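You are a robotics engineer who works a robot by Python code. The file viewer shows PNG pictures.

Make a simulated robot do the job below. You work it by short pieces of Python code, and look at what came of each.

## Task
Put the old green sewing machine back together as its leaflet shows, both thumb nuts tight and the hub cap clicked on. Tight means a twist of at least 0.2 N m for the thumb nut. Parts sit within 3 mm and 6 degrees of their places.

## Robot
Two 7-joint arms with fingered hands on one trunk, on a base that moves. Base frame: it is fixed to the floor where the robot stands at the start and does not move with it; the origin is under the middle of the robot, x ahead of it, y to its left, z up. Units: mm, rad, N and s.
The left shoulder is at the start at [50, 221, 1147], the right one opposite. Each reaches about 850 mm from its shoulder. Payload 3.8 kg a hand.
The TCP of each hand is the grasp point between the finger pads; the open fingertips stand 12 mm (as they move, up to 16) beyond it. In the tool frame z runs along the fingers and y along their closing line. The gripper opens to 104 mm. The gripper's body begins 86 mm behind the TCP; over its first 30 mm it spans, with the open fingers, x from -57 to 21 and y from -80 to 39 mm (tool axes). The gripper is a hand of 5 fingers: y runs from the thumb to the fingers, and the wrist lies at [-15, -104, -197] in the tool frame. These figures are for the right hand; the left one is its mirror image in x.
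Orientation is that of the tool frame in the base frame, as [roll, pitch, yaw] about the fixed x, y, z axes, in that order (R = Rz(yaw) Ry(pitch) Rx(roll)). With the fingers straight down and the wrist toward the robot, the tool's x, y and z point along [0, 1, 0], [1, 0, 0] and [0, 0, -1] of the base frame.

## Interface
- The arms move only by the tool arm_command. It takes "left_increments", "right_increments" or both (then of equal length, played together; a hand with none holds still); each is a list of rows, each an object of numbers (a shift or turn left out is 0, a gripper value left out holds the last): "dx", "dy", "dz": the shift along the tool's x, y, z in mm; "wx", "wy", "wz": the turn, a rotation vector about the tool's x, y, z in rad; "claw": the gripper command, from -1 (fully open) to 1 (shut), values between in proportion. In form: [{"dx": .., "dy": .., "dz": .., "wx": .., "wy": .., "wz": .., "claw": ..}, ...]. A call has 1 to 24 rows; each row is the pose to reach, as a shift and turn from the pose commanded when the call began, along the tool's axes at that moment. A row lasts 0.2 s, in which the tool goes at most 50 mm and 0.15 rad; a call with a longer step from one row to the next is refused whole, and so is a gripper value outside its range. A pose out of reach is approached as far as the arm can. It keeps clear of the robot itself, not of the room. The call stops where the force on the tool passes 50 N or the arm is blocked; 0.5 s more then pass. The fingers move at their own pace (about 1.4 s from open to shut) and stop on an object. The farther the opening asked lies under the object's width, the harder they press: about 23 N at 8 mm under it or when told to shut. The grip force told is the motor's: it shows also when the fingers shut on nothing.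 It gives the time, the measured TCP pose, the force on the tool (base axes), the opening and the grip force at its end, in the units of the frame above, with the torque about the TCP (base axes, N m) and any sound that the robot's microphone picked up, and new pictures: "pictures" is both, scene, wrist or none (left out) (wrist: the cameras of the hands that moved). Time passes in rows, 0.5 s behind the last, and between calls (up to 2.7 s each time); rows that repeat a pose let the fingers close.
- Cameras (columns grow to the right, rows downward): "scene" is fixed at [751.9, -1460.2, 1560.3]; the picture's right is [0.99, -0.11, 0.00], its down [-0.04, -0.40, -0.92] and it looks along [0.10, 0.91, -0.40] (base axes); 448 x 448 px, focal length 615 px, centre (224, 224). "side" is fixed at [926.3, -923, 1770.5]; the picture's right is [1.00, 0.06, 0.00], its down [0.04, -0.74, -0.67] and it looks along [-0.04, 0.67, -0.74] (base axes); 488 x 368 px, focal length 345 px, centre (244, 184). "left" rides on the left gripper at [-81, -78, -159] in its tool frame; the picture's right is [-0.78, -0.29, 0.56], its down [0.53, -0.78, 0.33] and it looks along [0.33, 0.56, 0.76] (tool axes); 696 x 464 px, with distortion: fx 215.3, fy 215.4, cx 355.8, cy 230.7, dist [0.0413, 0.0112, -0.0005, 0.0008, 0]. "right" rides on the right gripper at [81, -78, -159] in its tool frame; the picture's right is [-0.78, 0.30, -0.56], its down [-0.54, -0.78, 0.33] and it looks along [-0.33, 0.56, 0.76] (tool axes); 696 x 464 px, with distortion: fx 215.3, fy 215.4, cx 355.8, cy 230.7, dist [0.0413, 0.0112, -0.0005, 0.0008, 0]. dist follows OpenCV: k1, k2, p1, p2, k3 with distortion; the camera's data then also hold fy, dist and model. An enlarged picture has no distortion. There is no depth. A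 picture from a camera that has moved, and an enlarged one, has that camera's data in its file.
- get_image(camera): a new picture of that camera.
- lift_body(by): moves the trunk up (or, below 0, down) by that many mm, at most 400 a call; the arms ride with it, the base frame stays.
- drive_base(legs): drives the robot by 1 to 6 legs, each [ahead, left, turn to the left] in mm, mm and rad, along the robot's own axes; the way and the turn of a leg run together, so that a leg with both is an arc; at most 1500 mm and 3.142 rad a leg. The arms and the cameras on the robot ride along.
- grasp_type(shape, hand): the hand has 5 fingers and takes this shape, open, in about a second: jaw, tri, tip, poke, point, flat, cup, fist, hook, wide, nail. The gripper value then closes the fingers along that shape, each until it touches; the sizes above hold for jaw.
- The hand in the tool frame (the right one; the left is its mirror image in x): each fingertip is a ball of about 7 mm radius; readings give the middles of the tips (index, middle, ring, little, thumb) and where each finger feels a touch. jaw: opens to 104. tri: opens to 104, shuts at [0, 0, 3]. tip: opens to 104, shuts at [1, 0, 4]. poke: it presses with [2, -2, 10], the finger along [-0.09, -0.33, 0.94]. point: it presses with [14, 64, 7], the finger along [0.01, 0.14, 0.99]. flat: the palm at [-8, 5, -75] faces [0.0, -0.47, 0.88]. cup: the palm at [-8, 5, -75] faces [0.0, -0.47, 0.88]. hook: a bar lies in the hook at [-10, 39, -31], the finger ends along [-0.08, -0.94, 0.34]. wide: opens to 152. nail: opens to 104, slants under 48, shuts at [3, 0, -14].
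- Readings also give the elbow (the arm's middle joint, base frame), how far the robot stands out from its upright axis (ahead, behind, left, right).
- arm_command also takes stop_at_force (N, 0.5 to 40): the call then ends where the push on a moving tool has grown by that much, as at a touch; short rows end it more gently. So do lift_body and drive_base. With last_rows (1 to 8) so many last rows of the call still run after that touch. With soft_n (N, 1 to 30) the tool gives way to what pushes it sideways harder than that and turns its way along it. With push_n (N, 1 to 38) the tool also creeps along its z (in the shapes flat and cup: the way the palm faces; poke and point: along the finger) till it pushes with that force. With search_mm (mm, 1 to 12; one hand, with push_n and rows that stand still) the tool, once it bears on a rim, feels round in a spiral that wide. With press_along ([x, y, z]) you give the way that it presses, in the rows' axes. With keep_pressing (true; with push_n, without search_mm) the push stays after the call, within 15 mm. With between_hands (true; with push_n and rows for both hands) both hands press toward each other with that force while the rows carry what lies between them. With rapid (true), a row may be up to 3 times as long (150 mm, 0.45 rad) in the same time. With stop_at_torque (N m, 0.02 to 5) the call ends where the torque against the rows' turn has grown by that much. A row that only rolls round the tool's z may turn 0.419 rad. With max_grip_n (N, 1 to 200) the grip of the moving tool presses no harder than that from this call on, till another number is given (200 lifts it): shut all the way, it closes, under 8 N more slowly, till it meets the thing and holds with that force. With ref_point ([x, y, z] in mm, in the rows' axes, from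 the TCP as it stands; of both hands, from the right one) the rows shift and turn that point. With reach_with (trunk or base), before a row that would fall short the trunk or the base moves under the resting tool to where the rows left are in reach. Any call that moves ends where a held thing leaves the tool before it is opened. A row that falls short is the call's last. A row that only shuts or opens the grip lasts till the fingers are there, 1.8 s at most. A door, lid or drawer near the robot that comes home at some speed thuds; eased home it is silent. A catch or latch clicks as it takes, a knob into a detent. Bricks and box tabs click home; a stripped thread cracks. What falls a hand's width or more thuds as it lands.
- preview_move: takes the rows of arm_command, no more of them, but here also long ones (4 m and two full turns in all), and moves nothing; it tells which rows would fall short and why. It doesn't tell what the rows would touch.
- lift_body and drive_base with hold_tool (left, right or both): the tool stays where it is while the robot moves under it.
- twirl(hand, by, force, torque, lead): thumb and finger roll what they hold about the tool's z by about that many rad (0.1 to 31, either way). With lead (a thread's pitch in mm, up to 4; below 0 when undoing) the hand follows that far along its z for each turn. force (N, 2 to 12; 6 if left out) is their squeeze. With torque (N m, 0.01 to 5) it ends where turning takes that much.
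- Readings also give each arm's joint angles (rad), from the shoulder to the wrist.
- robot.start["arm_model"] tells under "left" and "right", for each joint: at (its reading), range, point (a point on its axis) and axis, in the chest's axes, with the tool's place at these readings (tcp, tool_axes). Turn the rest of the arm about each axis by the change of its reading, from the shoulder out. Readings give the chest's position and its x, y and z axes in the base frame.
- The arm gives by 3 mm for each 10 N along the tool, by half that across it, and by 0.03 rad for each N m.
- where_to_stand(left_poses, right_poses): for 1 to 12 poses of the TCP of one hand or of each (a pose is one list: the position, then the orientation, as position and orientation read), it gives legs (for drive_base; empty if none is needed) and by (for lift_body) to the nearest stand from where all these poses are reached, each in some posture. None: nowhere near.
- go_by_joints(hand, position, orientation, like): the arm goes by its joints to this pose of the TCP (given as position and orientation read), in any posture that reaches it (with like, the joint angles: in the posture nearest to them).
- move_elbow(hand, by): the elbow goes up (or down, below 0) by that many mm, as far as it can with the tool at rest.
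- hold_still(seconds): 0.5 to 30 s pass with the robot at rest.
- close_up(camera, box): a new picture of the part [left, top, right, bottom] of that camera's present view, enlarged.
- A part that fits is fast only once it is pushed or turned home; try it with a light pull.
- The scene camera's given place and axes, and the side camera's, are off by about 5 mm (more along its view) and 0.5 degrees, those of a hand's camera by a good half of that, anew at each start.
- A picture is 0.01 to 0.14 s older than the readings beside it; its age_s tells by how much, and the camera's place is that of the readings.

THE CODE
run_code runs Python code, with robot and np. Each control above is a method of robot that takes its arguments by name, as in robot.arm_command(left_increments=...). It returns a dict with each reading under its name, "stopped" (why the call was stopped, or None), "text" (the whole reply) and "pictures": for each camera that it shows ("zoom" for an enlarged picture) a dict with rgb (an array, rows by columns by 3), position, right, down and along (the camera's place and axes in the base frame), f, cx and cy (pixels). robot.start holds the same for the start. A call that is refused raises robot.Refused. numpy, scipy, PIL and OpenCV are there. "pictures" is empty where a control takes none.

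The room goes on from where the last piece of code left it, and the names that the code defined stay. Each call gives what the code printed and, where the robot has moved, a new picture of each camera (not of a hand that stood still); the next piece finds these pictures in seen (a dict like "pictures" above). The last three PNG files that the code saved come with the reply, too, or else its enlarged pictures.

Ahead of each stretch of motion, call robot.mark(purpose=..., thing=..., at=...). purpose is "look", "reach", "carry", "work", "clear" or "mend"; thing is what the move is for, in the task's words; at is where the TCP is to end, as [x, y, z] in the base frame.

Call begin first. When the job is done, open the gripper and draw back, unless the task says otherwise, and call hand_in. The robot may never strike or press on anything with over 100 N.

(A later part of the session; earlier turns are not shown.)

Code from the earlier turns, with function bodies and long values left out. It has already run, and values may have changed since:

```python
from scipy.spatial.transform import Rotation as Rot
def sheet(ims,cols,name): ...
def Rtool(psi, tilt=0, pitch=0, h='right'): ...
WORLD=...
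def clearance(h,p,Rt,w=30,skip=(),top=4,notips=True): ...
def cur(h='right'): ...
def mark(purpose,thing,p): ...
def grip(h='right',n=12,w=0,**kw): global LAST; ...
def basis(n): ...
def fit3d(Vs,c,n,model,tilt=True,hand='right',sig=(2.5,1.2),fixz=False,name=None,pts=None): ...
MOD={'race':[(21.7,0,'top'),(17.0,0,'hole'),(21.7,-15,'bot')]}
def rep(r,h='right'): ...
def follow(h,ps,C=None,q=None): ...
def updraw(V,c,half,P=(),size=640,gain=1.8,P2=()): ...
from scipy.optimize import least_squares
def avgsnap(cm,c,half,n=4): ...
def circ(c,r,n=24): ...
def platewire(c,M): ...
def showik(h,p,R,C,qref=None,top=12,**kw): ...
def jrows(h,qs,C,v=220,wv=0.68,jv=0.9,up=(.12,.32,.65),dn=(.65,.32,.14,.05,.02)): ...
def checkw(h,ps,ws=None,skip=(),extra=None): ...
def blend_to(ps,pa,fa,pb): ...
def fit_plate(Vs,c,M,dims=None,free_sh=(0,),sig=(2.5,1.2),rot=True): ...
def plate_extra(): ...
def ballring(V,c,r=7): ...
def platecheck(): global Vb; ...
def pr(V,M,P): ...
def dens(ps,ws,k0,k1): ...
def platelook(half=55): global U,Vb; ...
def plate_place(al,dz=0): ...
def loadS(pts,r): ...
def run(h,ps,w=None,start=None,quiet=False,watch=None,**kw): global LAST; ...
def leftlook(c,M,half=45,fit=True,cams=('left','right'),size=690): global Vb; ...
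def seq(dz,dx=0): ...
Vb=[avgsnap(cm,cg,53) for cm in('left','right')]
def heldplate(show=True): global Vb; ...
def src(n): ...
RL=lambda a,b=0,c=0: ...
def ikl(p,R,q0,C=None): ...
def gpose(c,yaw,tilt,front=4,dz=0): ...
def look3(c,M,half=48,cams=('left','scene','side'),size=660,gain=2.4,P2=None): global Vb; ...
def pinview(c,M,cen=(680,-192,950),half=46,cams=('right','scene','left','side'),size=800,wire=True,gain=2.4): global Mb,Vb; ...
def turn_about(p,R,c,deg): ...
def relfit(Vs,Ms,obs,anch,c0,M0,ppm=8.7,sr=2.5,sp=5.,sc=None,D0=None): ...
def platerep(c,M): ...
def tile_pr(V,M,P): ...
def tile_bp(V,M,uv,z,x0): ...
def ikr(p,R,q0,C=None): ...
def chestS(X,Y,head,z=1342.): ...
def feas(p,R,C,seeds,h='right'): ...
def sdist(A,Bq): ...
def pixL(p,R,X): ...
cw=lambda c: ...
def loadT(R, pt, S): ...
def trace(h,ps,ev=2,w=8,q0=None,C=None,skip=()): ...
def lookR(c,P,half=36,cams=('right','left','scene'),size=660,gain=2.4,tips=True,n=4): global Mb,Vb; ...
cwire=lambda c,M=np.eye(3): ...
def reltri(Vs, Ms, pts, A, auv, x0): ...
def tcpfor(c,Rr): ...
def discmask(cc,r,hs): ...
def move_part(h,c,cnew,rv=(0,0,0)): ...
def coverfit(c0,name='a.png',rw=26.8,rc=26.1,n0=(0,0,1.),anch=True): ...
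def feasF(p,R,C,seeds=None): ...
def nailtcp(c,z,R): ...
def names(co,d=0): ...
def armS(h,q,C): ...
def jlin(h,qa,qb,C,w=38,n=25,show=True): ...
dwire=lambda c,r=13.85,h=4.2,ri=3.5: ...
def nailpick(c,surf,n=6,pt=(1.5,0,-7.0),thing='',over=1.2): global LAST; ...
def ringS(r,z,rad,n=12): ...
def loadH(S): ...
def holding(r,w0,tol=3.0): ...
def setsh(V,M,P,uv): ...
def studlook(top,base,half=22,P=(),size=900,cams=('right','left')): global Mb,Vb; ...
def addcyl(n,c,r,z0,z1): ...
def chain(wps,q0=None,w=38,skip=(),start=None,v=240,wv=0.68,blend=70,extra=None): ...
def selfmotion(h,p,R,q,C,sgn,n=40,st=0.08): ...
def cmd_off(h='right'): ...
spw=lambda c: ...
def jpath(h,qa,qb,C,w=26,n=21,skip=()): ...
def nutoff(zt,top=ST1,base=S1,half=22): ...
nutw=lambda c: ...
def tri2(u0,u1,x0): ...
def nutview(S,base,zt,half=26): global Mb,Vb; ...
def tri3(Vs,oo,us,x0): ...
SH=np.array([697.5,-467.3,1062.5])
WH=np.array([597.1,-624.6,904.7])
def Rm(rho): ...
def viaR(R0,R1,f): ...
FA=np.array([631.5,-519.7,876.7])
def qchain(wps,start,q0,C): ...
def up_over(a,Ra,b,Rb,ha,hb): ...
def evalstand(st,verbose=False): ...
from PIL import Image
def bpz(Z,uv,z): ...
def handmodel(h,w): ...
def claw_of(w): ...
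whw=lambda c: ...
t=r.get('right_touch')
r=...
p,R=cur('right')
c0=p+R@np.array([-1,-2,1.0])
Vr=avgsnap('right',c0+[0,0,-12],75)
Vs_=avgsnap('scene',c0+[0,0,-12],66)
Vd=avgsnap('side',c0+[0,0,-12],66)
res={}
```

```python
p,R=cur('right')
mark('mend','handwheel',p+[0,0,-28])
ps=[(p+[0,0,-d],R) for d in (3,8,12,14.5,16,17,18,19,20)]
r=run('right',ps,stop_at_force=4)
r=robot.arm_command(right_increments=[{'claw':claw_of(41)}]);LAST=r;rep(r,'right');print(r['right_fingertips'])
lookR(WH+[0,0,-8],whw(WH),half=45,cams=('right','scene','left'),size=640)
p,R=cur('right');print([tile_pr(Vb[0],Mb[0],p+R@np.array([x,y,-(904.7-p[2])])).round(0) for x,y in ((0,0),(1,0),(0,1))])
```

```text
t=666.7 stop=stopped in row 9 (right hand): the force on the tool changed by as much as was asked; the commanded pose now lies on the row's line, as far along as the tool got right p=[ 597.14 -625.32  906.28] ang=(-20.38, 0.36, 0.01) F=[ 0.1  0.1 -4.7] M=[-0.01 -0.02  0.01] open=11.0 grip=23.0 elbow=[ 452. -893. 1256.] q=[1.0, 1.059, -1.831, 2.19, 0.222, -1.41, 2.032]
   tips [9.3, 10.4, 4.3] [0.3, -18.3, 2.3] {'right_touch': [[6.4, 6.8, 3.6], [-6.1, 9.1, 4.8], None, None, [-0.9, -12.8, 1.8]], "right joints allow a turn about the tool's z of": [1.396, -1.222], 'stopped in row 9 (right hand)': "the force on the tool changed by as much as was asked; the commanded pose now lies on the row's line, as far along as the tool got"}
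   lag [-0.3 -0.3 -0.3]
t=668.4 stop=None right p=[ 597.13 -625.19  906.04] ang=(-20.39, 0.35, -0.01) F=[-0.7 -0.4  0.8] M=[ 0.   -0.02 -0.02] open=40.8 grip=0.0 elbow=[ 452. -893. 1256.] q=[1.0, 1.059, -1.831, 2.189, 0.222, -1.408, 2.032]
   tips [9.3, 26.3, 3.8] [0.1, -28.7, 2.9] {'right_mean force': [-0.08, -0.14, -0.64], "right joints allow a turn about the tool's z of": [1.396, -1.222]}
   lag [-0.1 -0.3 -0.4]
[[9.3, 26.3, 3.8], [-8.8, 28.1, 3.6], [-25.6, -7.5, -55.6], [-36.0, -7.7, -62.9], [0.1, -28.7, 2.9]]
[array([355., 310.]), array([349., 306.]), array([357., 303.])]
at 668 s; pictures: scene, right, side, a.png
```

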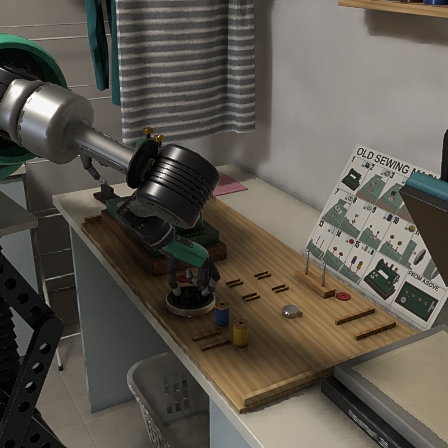

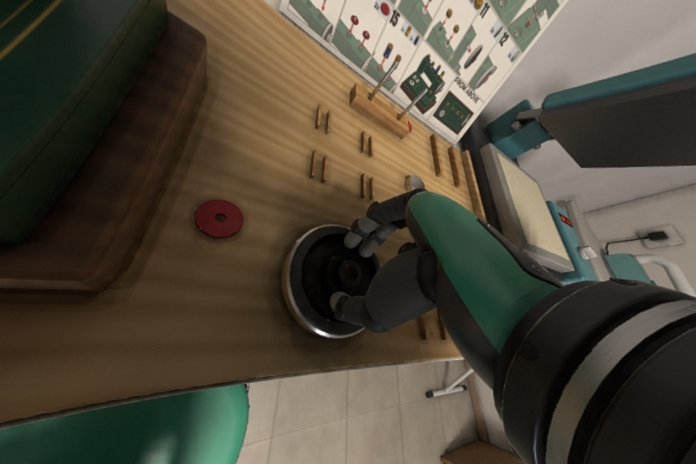

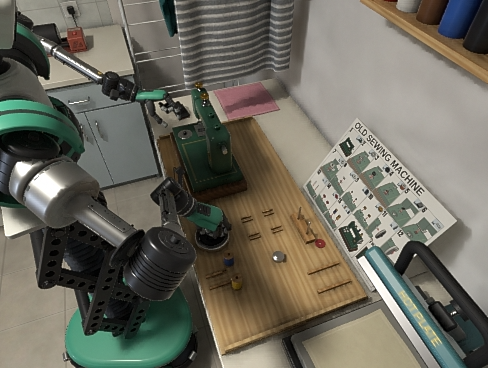

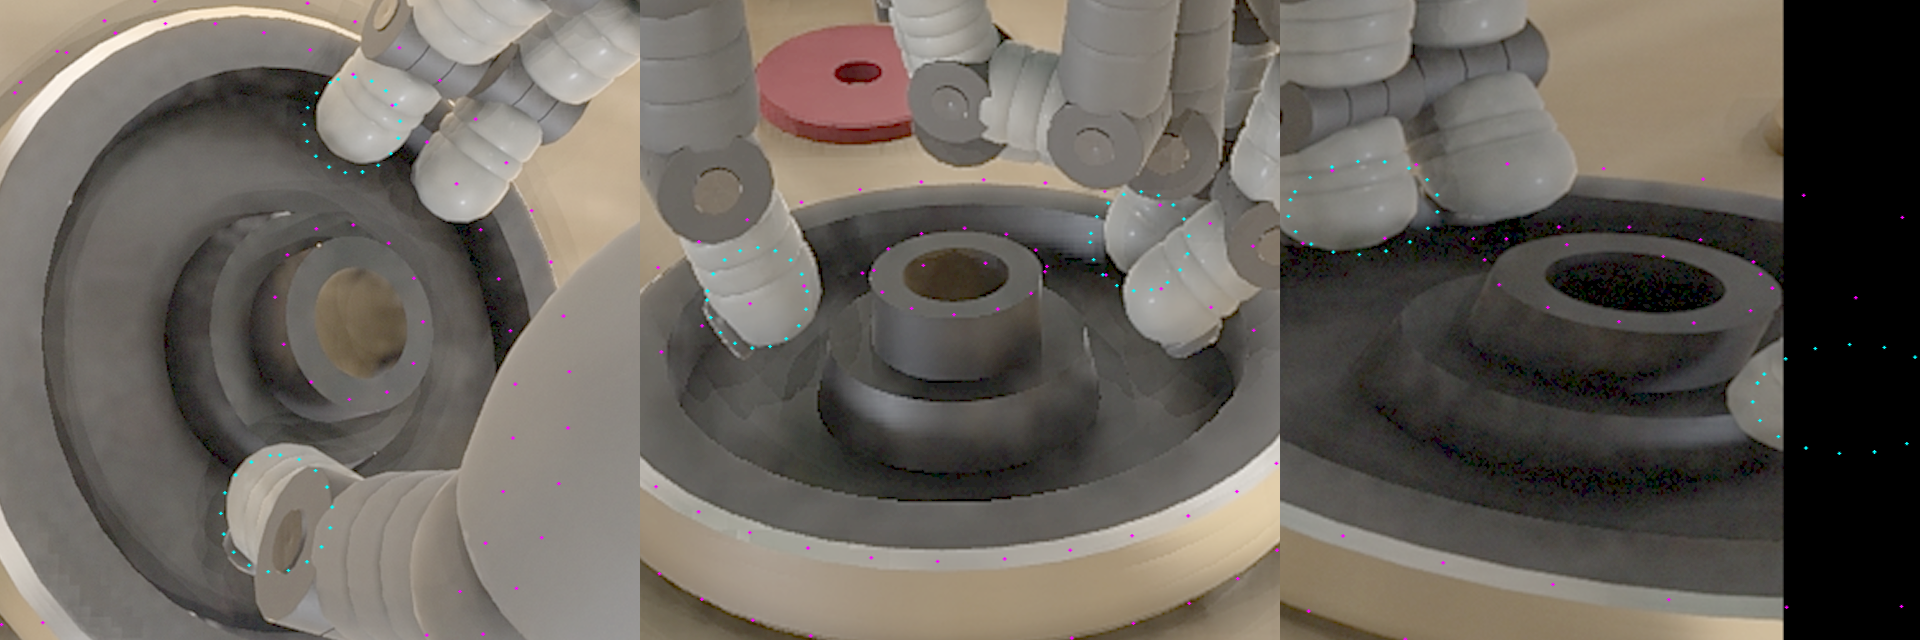

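```python
p,R=cur('right')
rows=[{'dx':-0.5,'dz':float(z)} for z in (3,6,8,9,10,11,12,13)]
r=robot.arm_command(right_increments=rows,stop_at_force=3);LAST=r;rep(r,'right')
if cur('right')[0][2]<898.5:
    r=robot.arm_command(right_increments=[{'claw':1.0}]*8,push_n=3,max_grip_n=200);LAST=r;rep(r,'right');print(r['right_fingertips'])
p,R=cur('right')
lookR(WH+[0,0,-10],np.zeros((0,3)),half=36,cams=('scene','right'),size=800,gain=2.8)
```

```text
t=670.6 stop=stopped in row 8 (right hand): the force on the tool changed by as much as was asked; the commanded pose now lies on the row's line, as far along as the tool got right p=[ 597.62 -623.46  895.28] ang=(-20.39, 0.31, -0.09) F=[-0.9  0.3  1.2] M=[ 0.04  0.01 -0.03] open=40.7 grip=0.0 elbow=[ 449. -891. 1250.] q=[0.979, 1.044, -1.834, 2.161, 0.202, -1.395, 2.044]
   tips [9.3, 26.3, 3.8] [0.1, -28.7, 2.9] {'right_touch': [None, None, None, None, [3.4, -32.2, 11.5]], "right joints allow a turn about the tool's z of": [1.396, -1.396], 'stopped in row 8 (right hand)': "the force on the tool changed by as much as was asked; the commanded pose now lies on the row's line, as far along as the tool got"}
   lag [-0.8 -2.9  0.6]
t=672.7 stop=None right p=[ 596.28 -622.96  894.18] ang=(-20.26, 0.16, 0.06) F=[-1.1  1.3  2.9] M=[-0.01 -0.03  0.03] open=23.6 grip=23.2 elbow=[ 451. -892. 1248.] q=[0.977, 1.045, -1.834, 2.159, 0.199, -1.393, 2.044]
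   tips [11.1, 18.3, 3.6] [-0.3, -22.0, 3.2] {'right_mean force': [-1.15, 1.08, 2.61], 'right_touch': [[7.4, 14.3, 5.3], [-9.2, 16.0, 3.8], None, None, [-0.8, -17.4, 3.3]], "right joints allow a turn about the tool's z of": [1.396, -1.396]}
   lag [ 0.6 -3.2 -0.3]
[[11.1, 18.3, 3.6], [-8.9, 20.3, 4.0], [-24.7, -5.0, -64.9], [-36.6, -5.4, -70.2], [-0.3, -22.0, 3.2]]
at 673 s; pictures: scene, right, side, a.png
```

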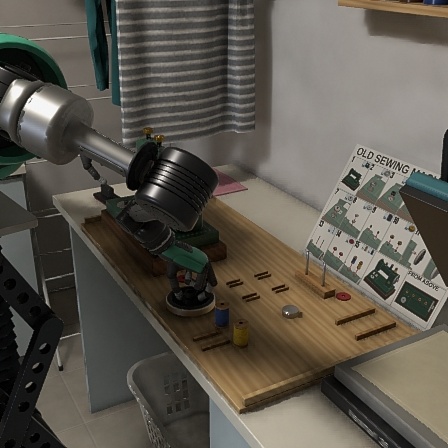

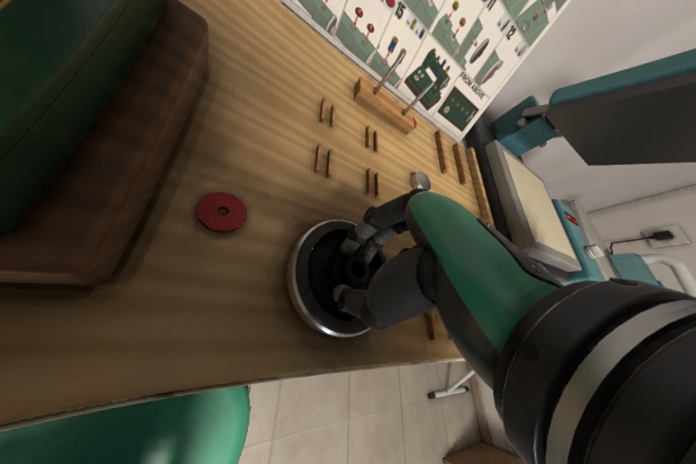

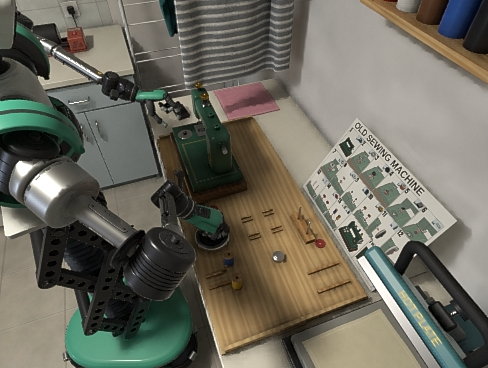

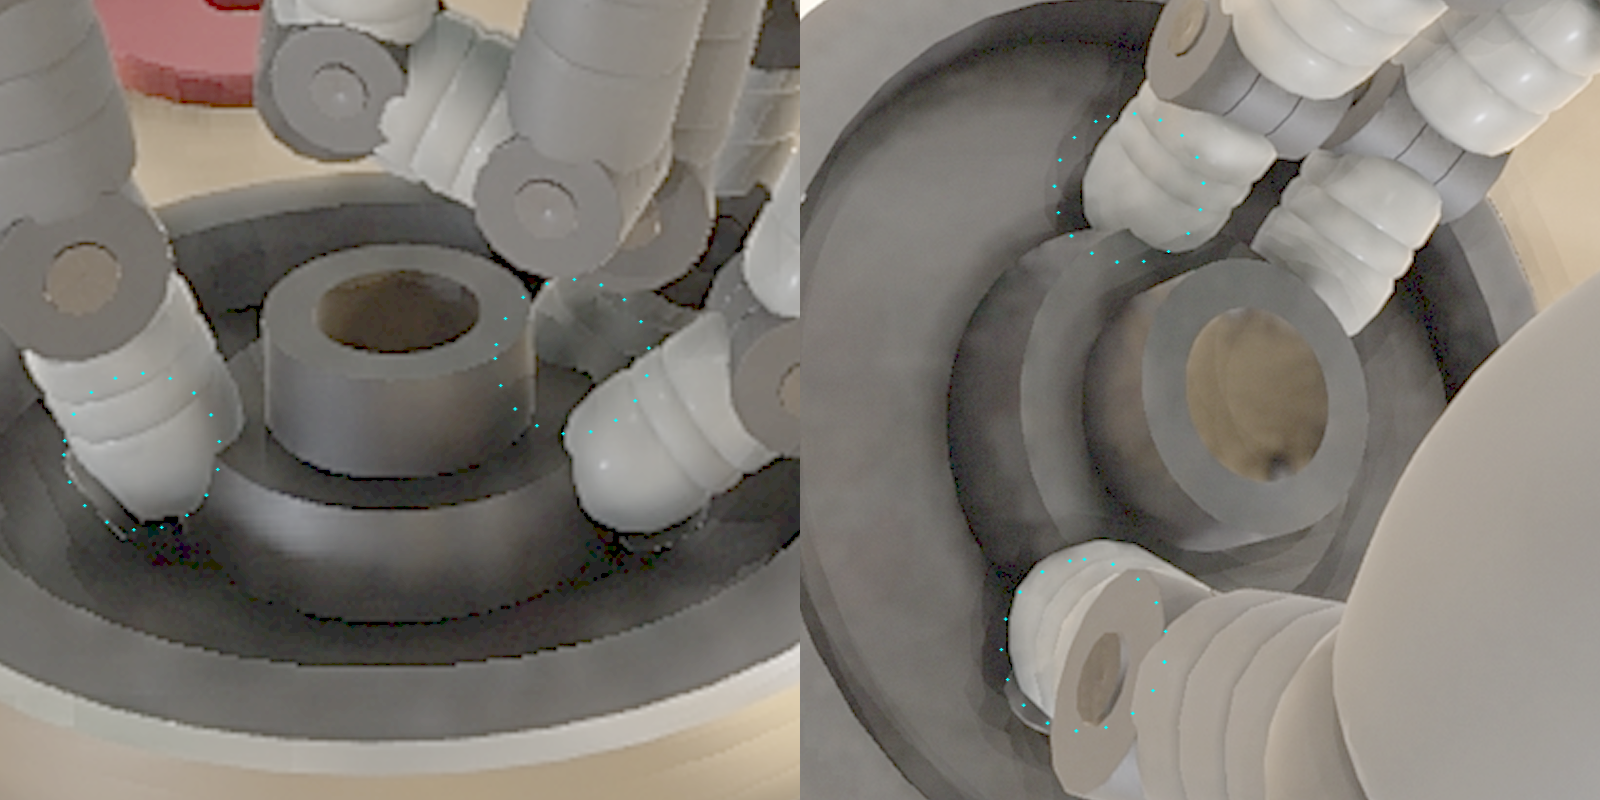

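```python
p,R=cur('right')
c,n,ims=fit3d([avgsnap('right',WH+[0,0,-12],75)],WH,np.array([0,0,1.]),MOD['wheel'],sig=(3,1.5,1.0));print('before',(R.T@(c-p)).round(1),np.degrees(R.T@n).round(1)[:2])
mark('carry','handwheel',SH+[0,7,0])
ps=[(p+[0,0,d],R) for d in (2,6,13,21,27,30,30.5)]
r=run('right',ps);print(r['right_fingertips'])
p,R=cur('right');c0=p+R@np.array([-1,0,-10.5])
c,n,ims=fit3d([avgsnap('right',c0+[0,0,-12],75)],c0,np.array([0,0,1.]),MOD['wheel'],sig=(3,1.5,1.0));print('after',(R.T@(c-p)).round(1),np.degrees(R.T@n).round(1)[:2])
HELD=dict(c=R.T@(c-p),n=R.T@n,M=np.eye(3))
ims[0].save('b.png') if hasattr(ims[0],'save') else Image.fromarray(ims[0]).save('b.png')
```

```text
before [-2.1  0.6 -8.8] [ 0.6 -0.2]
t=674.7 stop=None right p=[ 598.17 -624.52  923.73] ang=(-20.36, 0.28, 0.05) F=[ 0.1 -0.1 -4.6] M=[ 0.01 -0.01 -0.02] open=23.5 grip=23.6 elbow=[ 445. -899. 1259.] q=[1.007, 1.091, -1.798, 2.238, 0.246, -1.435, 2.002]
   tips [11.1, 18.3, 3.6] [0.0, -22.1, 3.3] {'right_touch': [[6.9, 15.1, 3.6], [-8.8, 15.7, 3.4], None, None, [-0.3, -17.1, 3.0]], "right joints allow a turn about the tool's z of": [1.222, -1.222]}
   lag [-1.2 -1.2  0.9]
[[11.1, 18.3, 3.6], [-10.2, 19.8, 3.9], [-25.4, -4.2, -66.4], [-37.1, -6.1, -70.9], [0.0, -22.1, 3.3]]
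after [-1.9  1.  -8.2] [1.5 0.1]
at 675 s; pictures: scene, right, side, b.png
```

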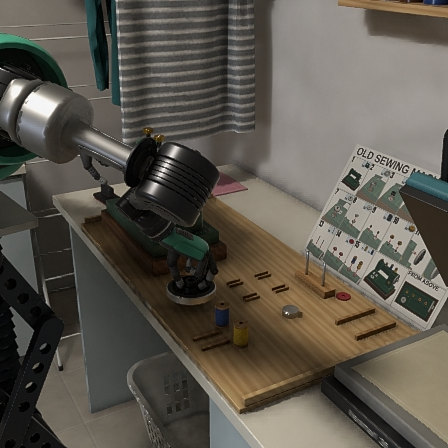

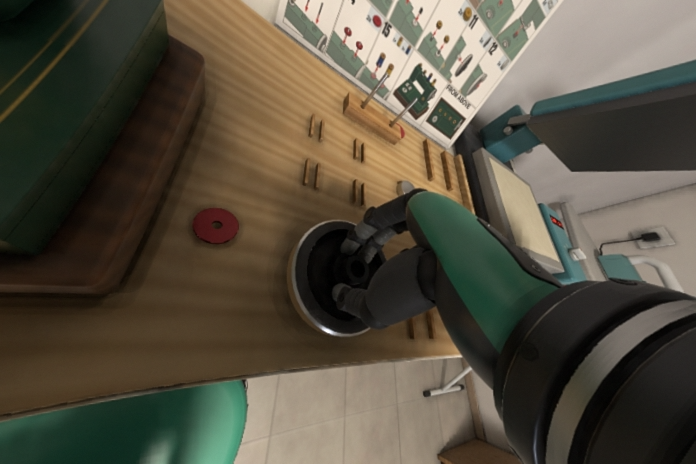

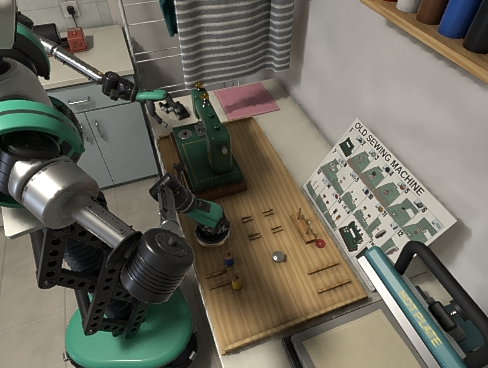

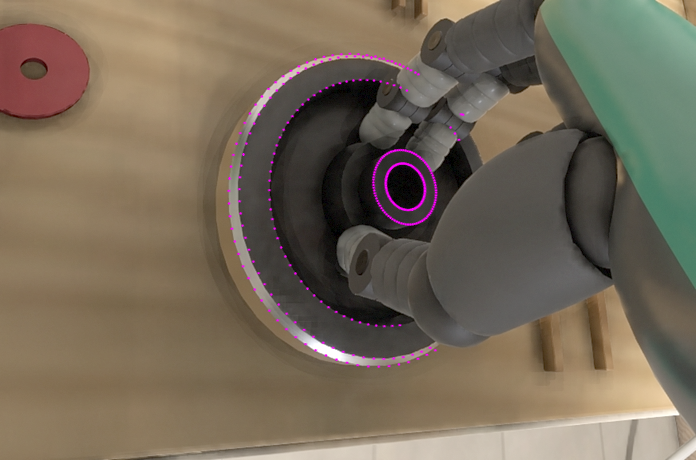

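```python
WORLD.pop('wheel',None);WORLD.pop('wheelhub',None)
print(np.abs(Rtool(-90,0,-90)-Rm(90)).max())
p,R=cur('right');psi0=-20.3
pe=np.array([SH[0]+1.9,SH[1]-14-22.1,SH[2]+1.0])
from scipy.interpolate import CubicSpline
N=23;s=np.arange(1,N+1)/N
def ease(s,a=0.22):  # trapezoid speed
    v=np.minimum(1,np.minimum(np.linspace(0,1,1001)/a,(1-np.linspace(0,1,1001))/(1.4*a)));c=np.cumsum(v);return np.interp(s,np.linspace(0,1,1001),c/c[-1])
u=ease(s)
cs=CubicSpline([0,0.3,0.7,1],np.array([p,[622,-615,985],[682,-560,1052],pe]),bc_type=((1,np.array([20,0,230.])),(1,np.array([0,160,0.]))))
ps=[(cs(x),Rtool(psi0+(-90-psi0)*min(1,x/0.97),0,-90*np.interp(x,[0,0.08,0.97,1],[0,0.03,1,1]))) for x in u]
th=np.linspace(0,2*np.pi,24,endpoint=False);WS=np.r_[np.c_[-1.9+44*np.cos(th),1+44*np.sin(th),np.full(24,12.),np.full(24,11.5)],[[-1.9,1,12,10.]]]
hc=checkw('right',ps,None,extra=WS);Q=follow('right',ps);print(Q[::3].round(2),np.abs(np.diff(Q,axis=0)).max())
```

```text
2.220446049250313e-16
23 rows; hand [28, 29, 30, 32, 37, 44, 52, 62, 74, 87, 81, 69, 59, 51, 45, 41, 38, 32, 25, 20, 16, 14, 14] ('load/shaft', 14.1) arm (183, 'pillar') ikerr 0.0 margin 0.27 end [ 0.85  1.1  -1.2   1.72  2.11 -0.82  1.89]
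  steps 16 0.125 every row is in reach
[[ 1.01  1.09 -1.79  2.23  0.26 -1.44  2.  ]
 [ 1.05  1.09 -1.72  2.24  0.43 -1.49  2.02]
 [ 1.13  1.12 -1.55  2.13  0.92 -1.45  1.96]
 [ 1.16  1.11 -1.43  1.93  1.33 -1.41  1.91]
 [ 1.13  1.09 -1.33  1.76  1.65 -1.34  1.91]
 [ 1.03  1.09 -1.26  1.69  1.9  -1.14  1.93]
 [ 0.89  1.11 -1.21  1.71  2.07 -0.9   1.9 ]
 [ 0.85  1.1  -1.2   1.72  2.11 -0.82  1.89]] 0.17133220633379453
at 675 s; pictures: scene, side
```

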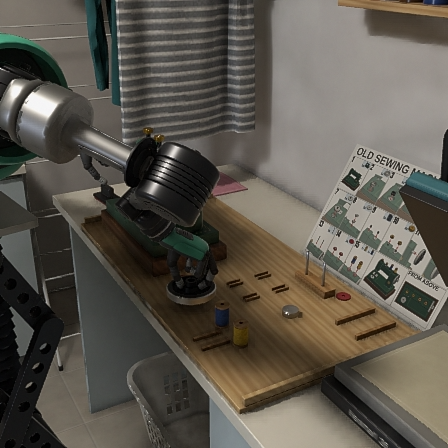

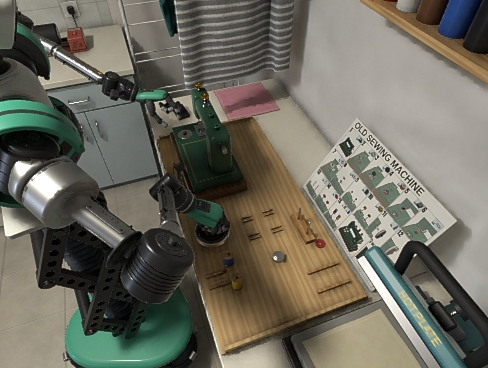

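```python
r=run('right',ps);print(r['right_fingertips'])
def wheelview(half=66,cams=('right','scene','side','left'),size=800,P=None):
    global Vb,Mb
    p,R=cur('right');c0=p+R@np.array([-1.9,1,-9.9]);n0=-R[:,2]
    a,b,_=basis(n0);th=np.linspace(0,2*np.pi,30,endpoint=False);e=np.cos(th)[:,None]*a+np.sin(th)[:,None]*b
    if P is None: P=np.r_[c0+7.5*e[::3],c0-15*n0+52.25*e,c0-29*n0+52.25*e]
    e2=np.c_[np.cos(th),0*th,np.sin(th)][::3]
    Vb=[avgsnap(cm,c0-16*n0,half+10) for cm in cams]
    out=[updraw(V,c0-16*n0,half,P=P,P2=SH+7*e2,size=size,gain=2.4) for V in Vb]
    Mb=[o[1] for o in out];sheet([o[0] for o in out],2,'a.png');return c0,n0
c0,n0=wheelview()
```

```text
t=678.1 stop=stopped in row 15 (right hand): the held thing left the tool; the commanded pose is now the measured one right p=[ 672.06 -571.86 1046.83] ang=(-65.06, 0.02, -56.67) F=[ 0.4 -1.3  1.1] M=[ 0.04 -0.02 -0.01] open=2.8 grip=0.1 elbow=[ 459. -897. 1289.] q=[1.138, 1.096, -1.332, 1.766, 1.672, -1.332, 1.911]
   tips [8.9, 10.3, 4.2] [0.5, -8.8, 3.0] {"right joints allow a turn about the tool's z of": [1.92, -1.222], 'heard': 'thud', 'stopped in row 15 (right hand)': 'the held thing left the tool; the commanded pose is now the measured one'}
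   lag [-1.3 -0.8  0.2]
[[8.9, 10.3, 4.2], [-8.5, 9.2, 3.7], [-25.4, -7.0, -55.2], [-37.1, -9.3, -61.8], [0.5, -8.8, 3.0]]
at 678 s; pictures: scene, right, side, a.png
```

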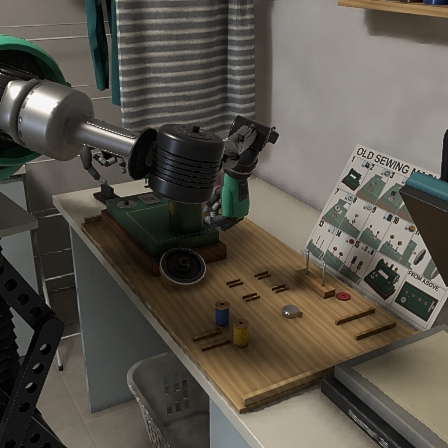

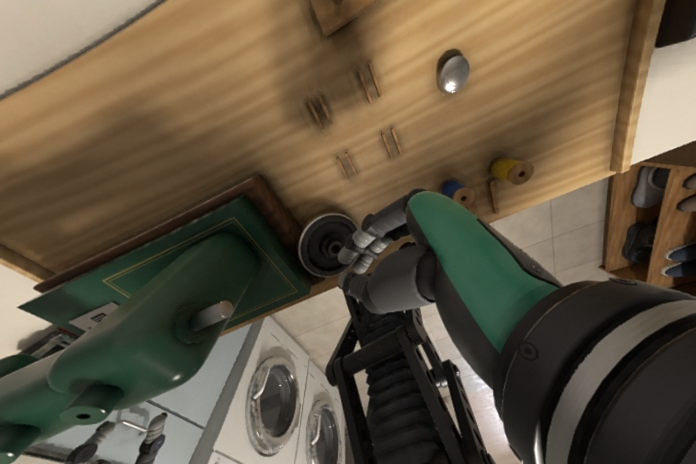

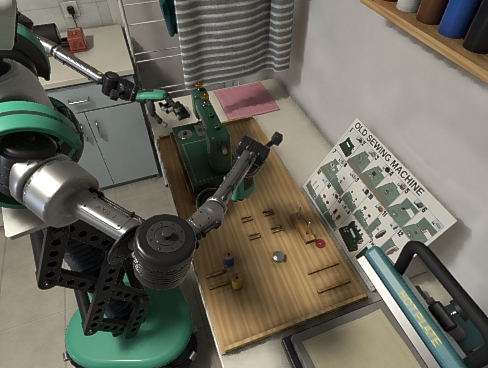

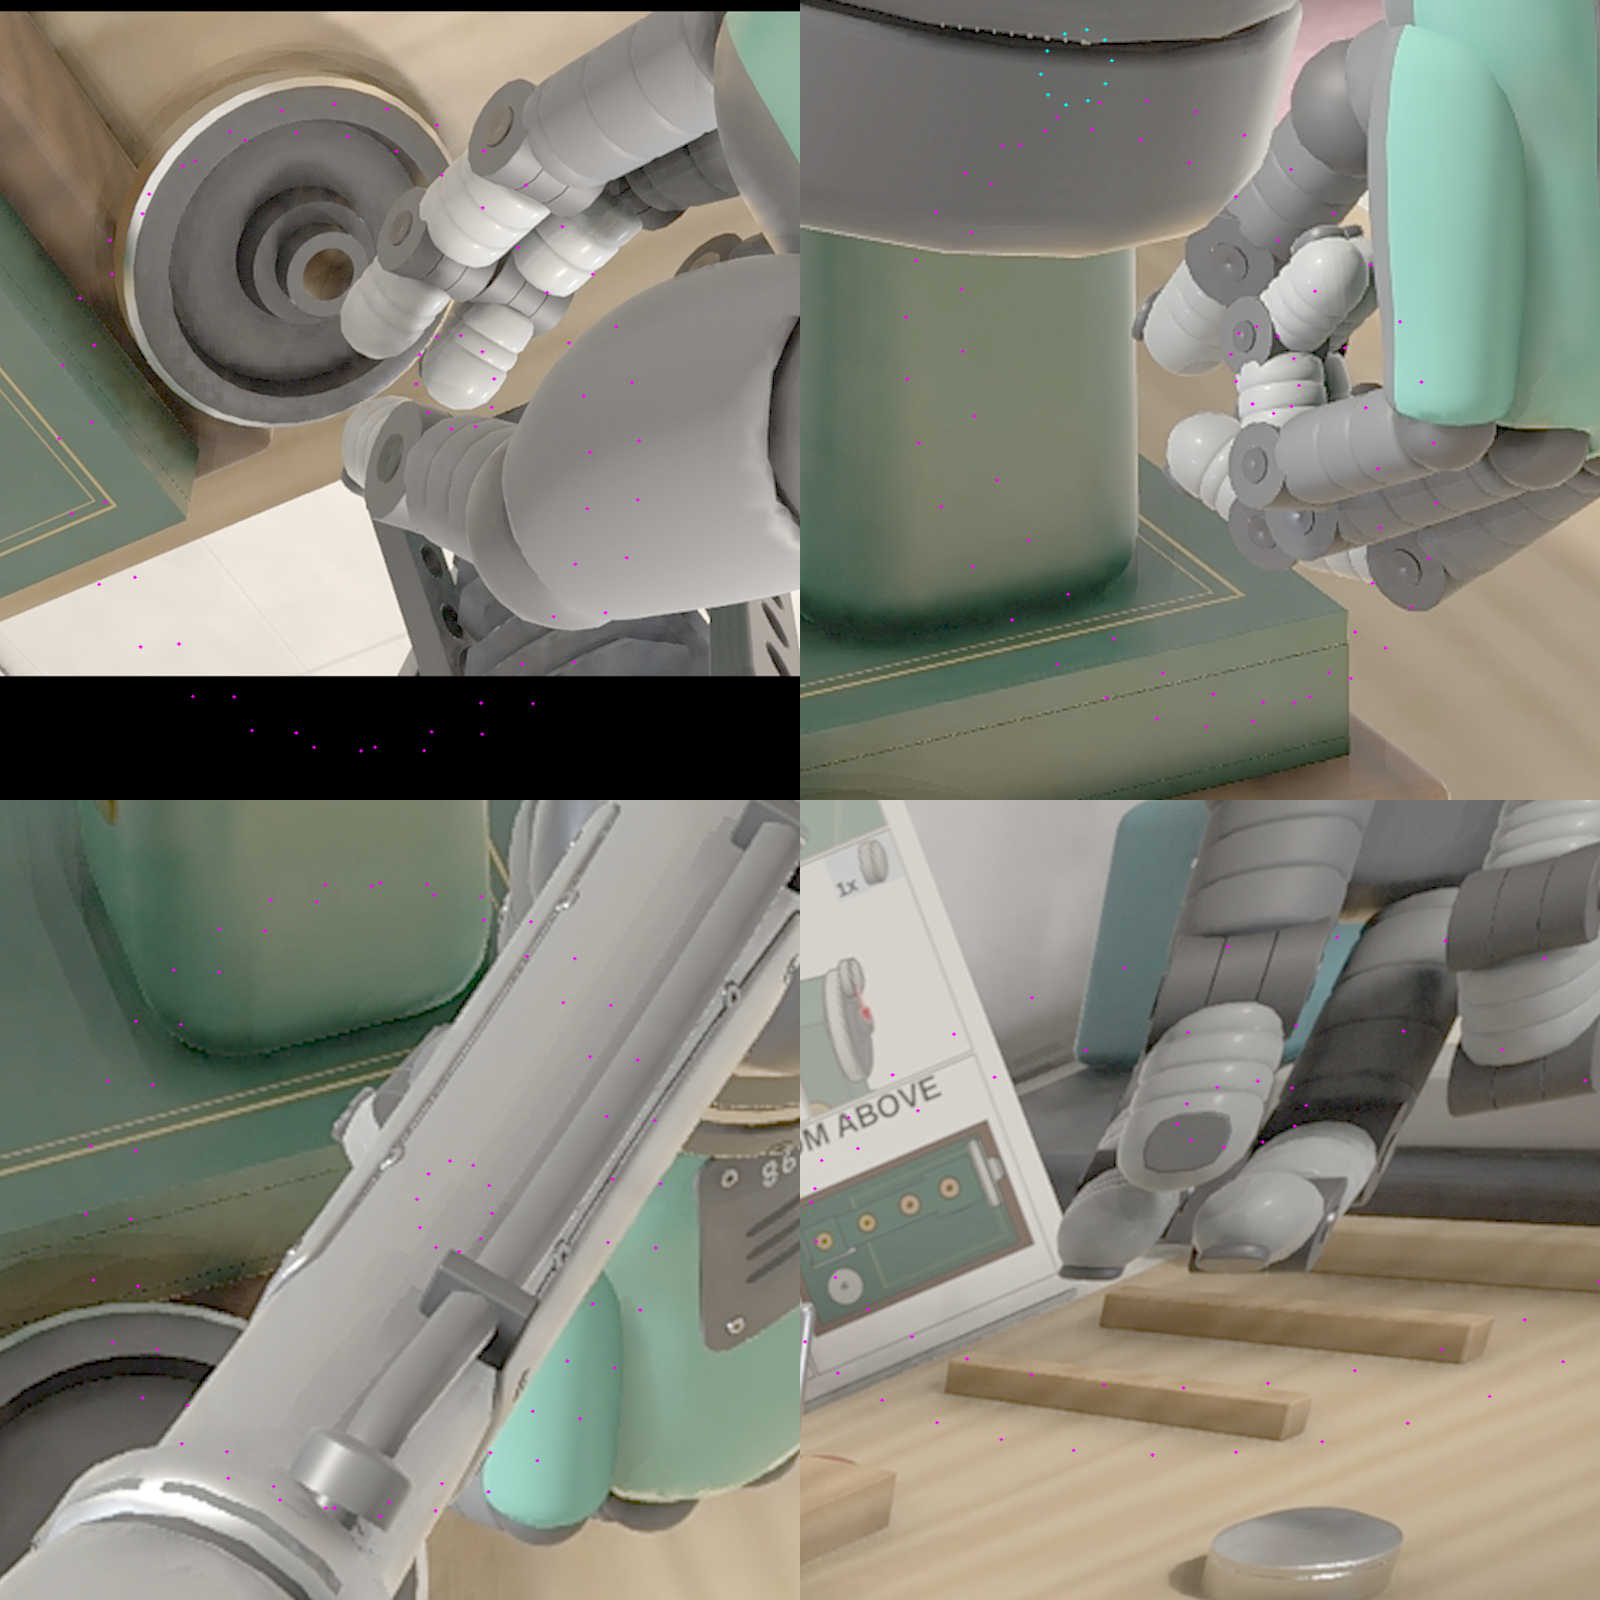

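```python
c0=np.array([620,-530,915.])
Vb=[avgsnap(cm,c0,100) for cm in ('right','scene','side','left')]
out=[updraw(V,c0,90,P=circ(FA,15.8,12)[0],size=800,gain=2.4) for V in Vb]
Mb=[o[1] for o in out];sheet([o[0] for o in out],2,'a.png')
```

```text
at 678 s; pictures: a.png
```

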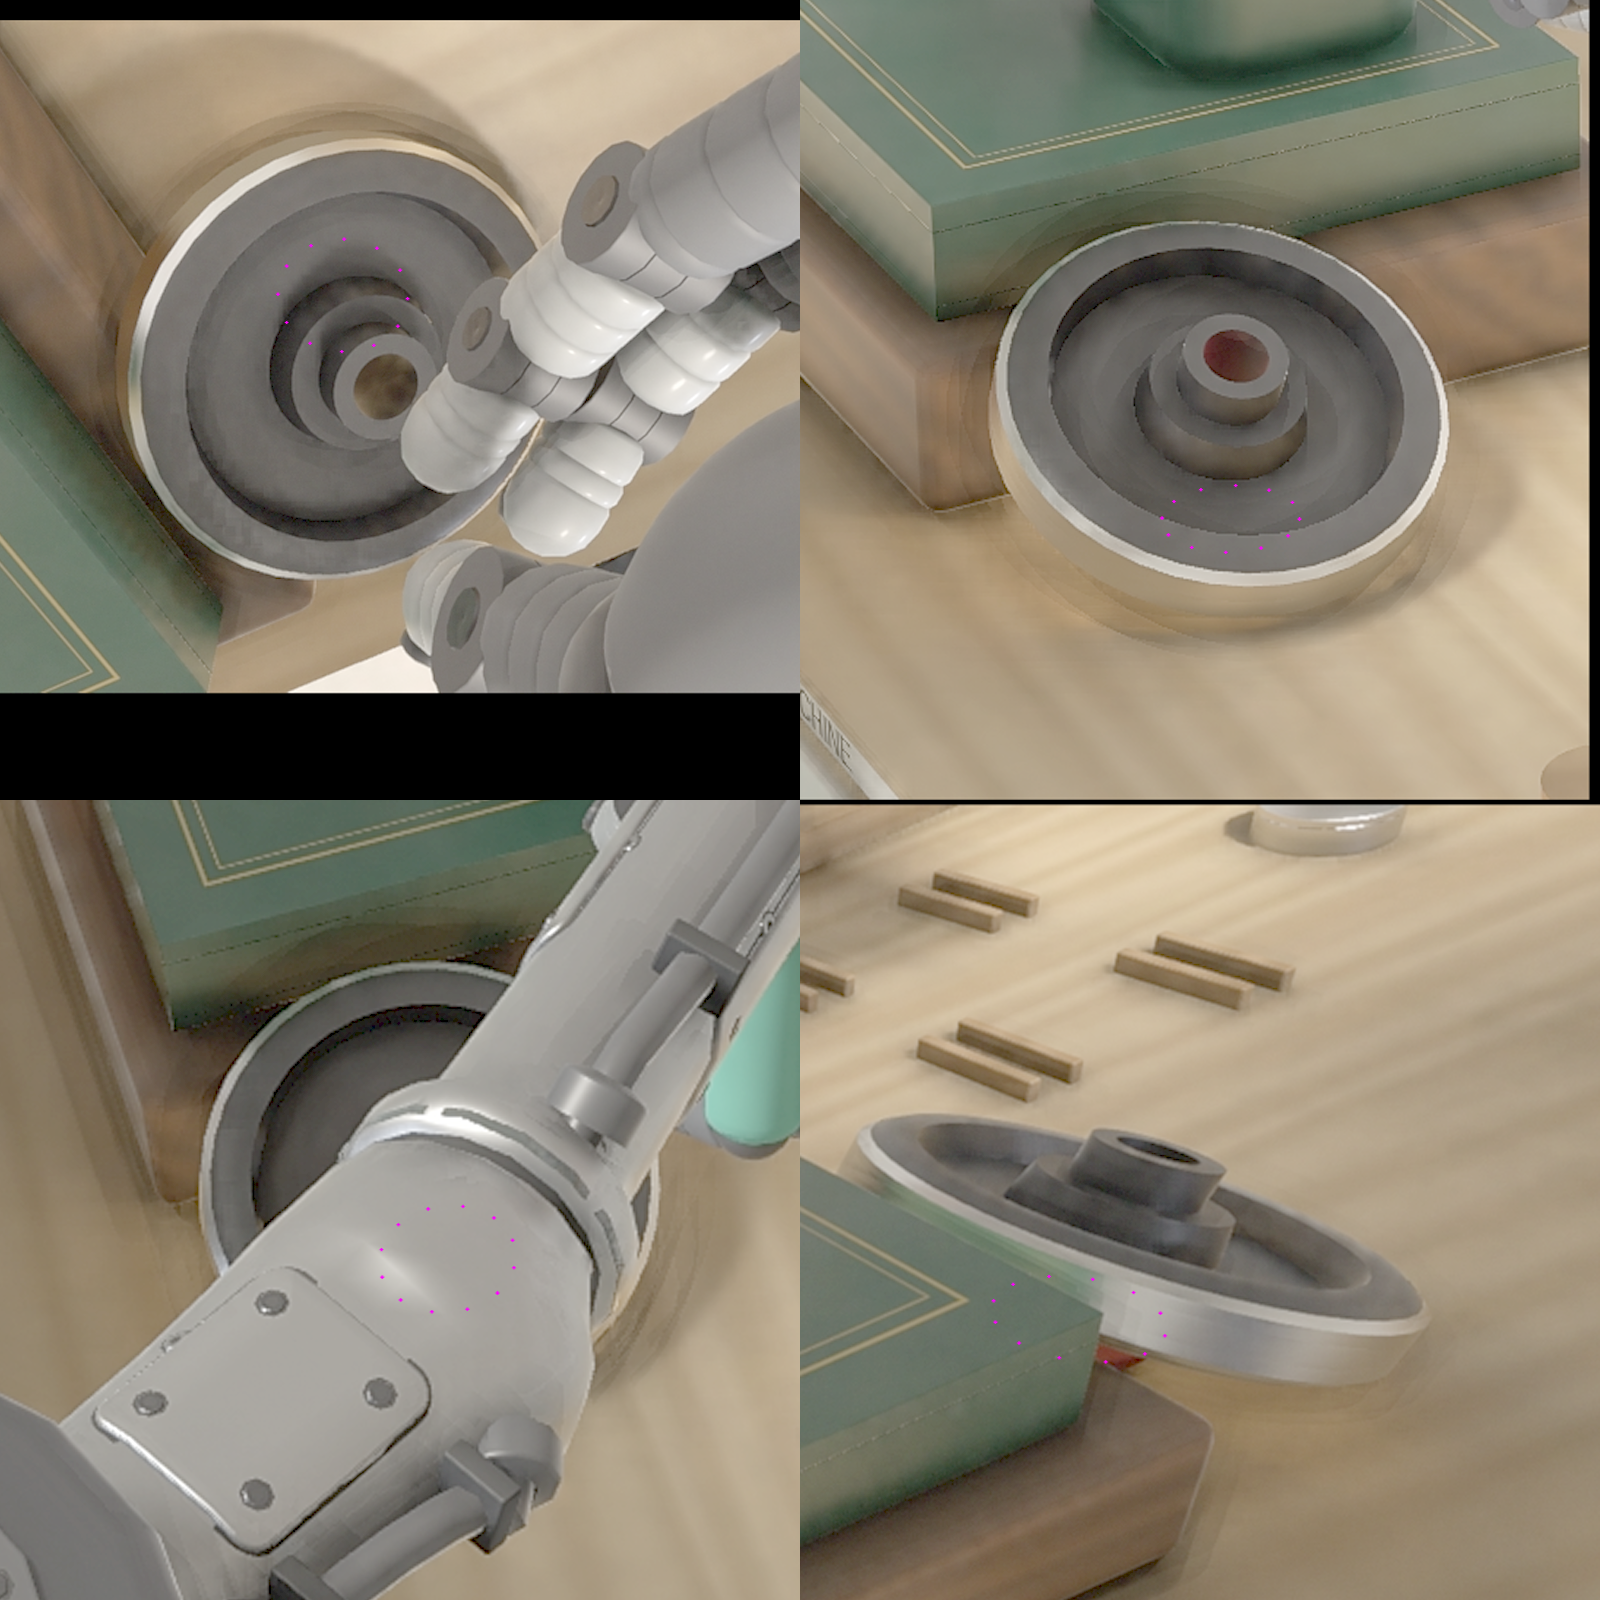

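```python
x0=least_squares(lambda x:np.r_[tile_pr(Vb[1],Mb[1],x)-(435,355),tile_pr(Vb[0],Mb[0],x)-(386,387),tile_pr(Vb[3],Mb[3],x)-(358,348)],np.array([625,-535,925.]));print(x0.x.round(1),x0.fun.round(0))
n0=np.array([0,-np.sin(0.45),np.cos(0.45)])
for nm_,Vs in (('scene+left',[Vb[1],Vb[3]]),('right',[Vb[0]]),('scene',[Vb[1]]),('all',[Vb[0],Vb[1],Vb[3]])):
    c,n,ims=fit3d(Vs,x0.x,n0,MOD['wheel'],sig=(4,2,1.0));print(nm_,c.round(1),n.round(3),np.degrees(np.arccos(n[2])).round(1))
WC,WN=c,n
sheet(ims,3,'a.png')
print(WORLD['wood'],WORLD['bed'])
```

```text
[ 629.8 -530.4  923.8] [ 4.  1. -6.  1.  5.  1.]
scene+left [ 629.4 -529.3  923.5] [-0.001 -0.436  0.9  ] 25.8
right [ 628.7 -531.   921.9] [ 0.002 -0.449  0.894] 26.7
scene [ 629.  -530.2  923.8] [ 0.004 -0.444  0.896] 26.4
all [ 629.2 -531.3  923.6] [ 0.013 -0.458  0.889] 27.2
(array([ 570.8, -485. ,  862.3]), array([ 767.8, -123. ,  918.3]), 2) ([586, -462, 900], [755, -138, 942.7], 0)
at 678 s; pictures: none, as the robot has not moved
```

```python
for uv,z in (((132,205),942.7),((778,57),942.7),((138,320),913),((135,511),872.7),((200,497),872.7),((700,370),872.7),((780,349),872.7),((125,375),913),((700,270),913)):
    print(uv,tile_bp(Vb[1],Mb[1],uv,z,[600,-480]).round(1))
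WC=np.array([629.2,-530.3,923.2]);WN=np.array([0,-0.445,0.895]);WN/=np.linalg.norm(WN)
WORLD['wood']=([571,-485,862],[767.8,-123,913.5],3)
Rg=Rtool(-90,0,-26.4);print(Rg[:,2],-WN)
pg=WC-Rg@np.array([-1.0,-0.8,-10.5]);ph=pg-Rg[:,2]*26
ps,Q,info=chain([([655,-575,1000],Rtool(-80,0,-40)),(ph-Rg[:,2]*18,Rg),(ph,Rg)],w=41,blend=30);print(info,clearance('right',pg,Rg,41,top=4))
for al,X in ((74,600),(74,625)):
    Re=Rtool(-90,0,-al);print(al,clearance('right',np.array([X,-518,930.]),Re,24,top=4))
    print(chain([(np.array([X,-518,930.]),Re)],q0=Q[-1],start=(pg,Rg))[2])
```

```text
(132, 205) [ 585.6 -461.4  942.7]
(778, 57) [ 754.6 -462.   942.7]
(138, 320) [ 585.7 -461.3  913. ]
(135, 511) [ 576.3 -476.9  872.7]
(200, 497) [ 592.2 -478.   872.7]
(700, 370) [ 723.9 -478.3  872.7]
(780, 349) [ 746.2 -478.1  872.7]
(125, 375) [ 572.2 -485.2  913. ]
(700, 270) [ 711.7 -501.8  913. ]
[-2.72260524e-17  4.44635179e-01 -8.95711760e-01] [-0.          0.44521153 -0.89542543]
{'n': 12, 'err': 0.0, 'm': 0.13, 'dq': 0.17, 'q6min': 1.32, 'arm': (93, 'pillar'), 'hand': ('tips/wood', 36.1), 'end': [1.09, 0.79, -1.57, 1.86, 1.09, -1.52, 2.87]} [('tips/wood', 11.7), ('tips/feltA', 19.2), ('thumb/wood', 28.8), ('index/board', 29.1)]
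74 [('index/board', 23.3), ('tips/wood', 27.4), ('index/feltA', 27.6), ('tips/feltA', 27.6)]
{'n': 13, 'err': 0.0, 'm': 0.12, 'dq': 0.13, 'q6min': 0.6, 'arm': (76, 'pillar'), 'hand': ('tips/feltA', 15.7), 'end': [0.76, 1.15, -1.46, 1.9, 1.58, -0.6, 2.22]}
74 [('index/board', 23.3), ('index/feltA', 23.7), ('tips/feltA', 23.7), ('tips/wood', 27.4)]
{'n': 13, 'err': 0.1, 'm': 0.13, 'dq': 0.13, 'q6min': 0.65, 'arm': (76, 'pillar'), 'hand': ('tips/feltA', 15.7), 'end': [0.77, 1.1, -1.42, 1.82, 1.64, -0.65, 2.16]}
at 678 s; pictures: none, as the robot has not moved
```

```python
WORLD['wood']=([571,-478.1,862],[767.8,-123,913.3],1)
Rg=Rtool(-90,0,-26.4)@Rot.from_euler('z',-10,degrees=True).as_matrix()
pg=WC-Rg@np.array([-1.0,-0.8,-10.5]);ph=pg-Rg[:,2]*24
ps,Q,info=chain([([655,-575,1000],Rtool(-75,0,-40)),(ph-Rg[:,2]*18,Rg),(ph,Rg)],w=41,blend=30,v=170);print(info)
mark('mend','handwheel',pg)
r=run('right',ps,w=41,max_grip_n=200)
def wfit(c0,n0,cams=('right',),show=True):
    p,R=cur('right');Vs=[avgsnap(cm,c0-12*n0,75) for cm in cams]
    c,n,ims=fit3d(Vs,c0,n0,MOD['wheel'],sig=(4,2,1.0));print(cams,c.round(1),n.round(3),'tool',(R.T@(c-p)).round(1),np.degrees(R.T@n).round(1)[:2])
    if show: Image.fromarray(np.concatenate([np.array(im.resize((int(im.width*560/im.height),560)) if hasattr(im,'resize') and not isinstance(im,np.ndarray) else im) for im in ims],1)).save('b.png')
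    return c,n
c,n=wfit(WC,WN)
```

```text
{'n': 10, 'err': 0.1, 'm': 0.22, 'dq': 0.2, 'q6min': 1.32, 'arm': (101, 'pillar'), 'hand': ('tips/wood', 38.4), 'end': [1.09, 0.82, -1.6, 1.92, 0.97, -1.48, 2.78]}
t=680.6 stop=None right p=[ 630.98 -535.76  933.46] ang=(-78.68, -5.15, -25.76) F=[-0.3  0.3  0.2] M=[ 0.    0.01 -0.02] open=39.1 grip=0.0 elbow=[ 497. -839. 1243.] q=[1.086, 0.82, -1.593, 1.937, 0.965, -1.496, 2.789]
   tips [8.7, 27.6, 4.6] [-0.3, -28.2, 3.4] {"right joints allow a turn about the tool's z of": [0.524, -6.283]}
   lag [-0.9 -2.5  1.3]
('right',) [ 628.6 -530.7  922.1] [ 0.013 -0.448  0.894] tool [-2.5  0.1 12.4] [0.9 0.5]
at 681 s; pictures: scene, right, side, b.png
```

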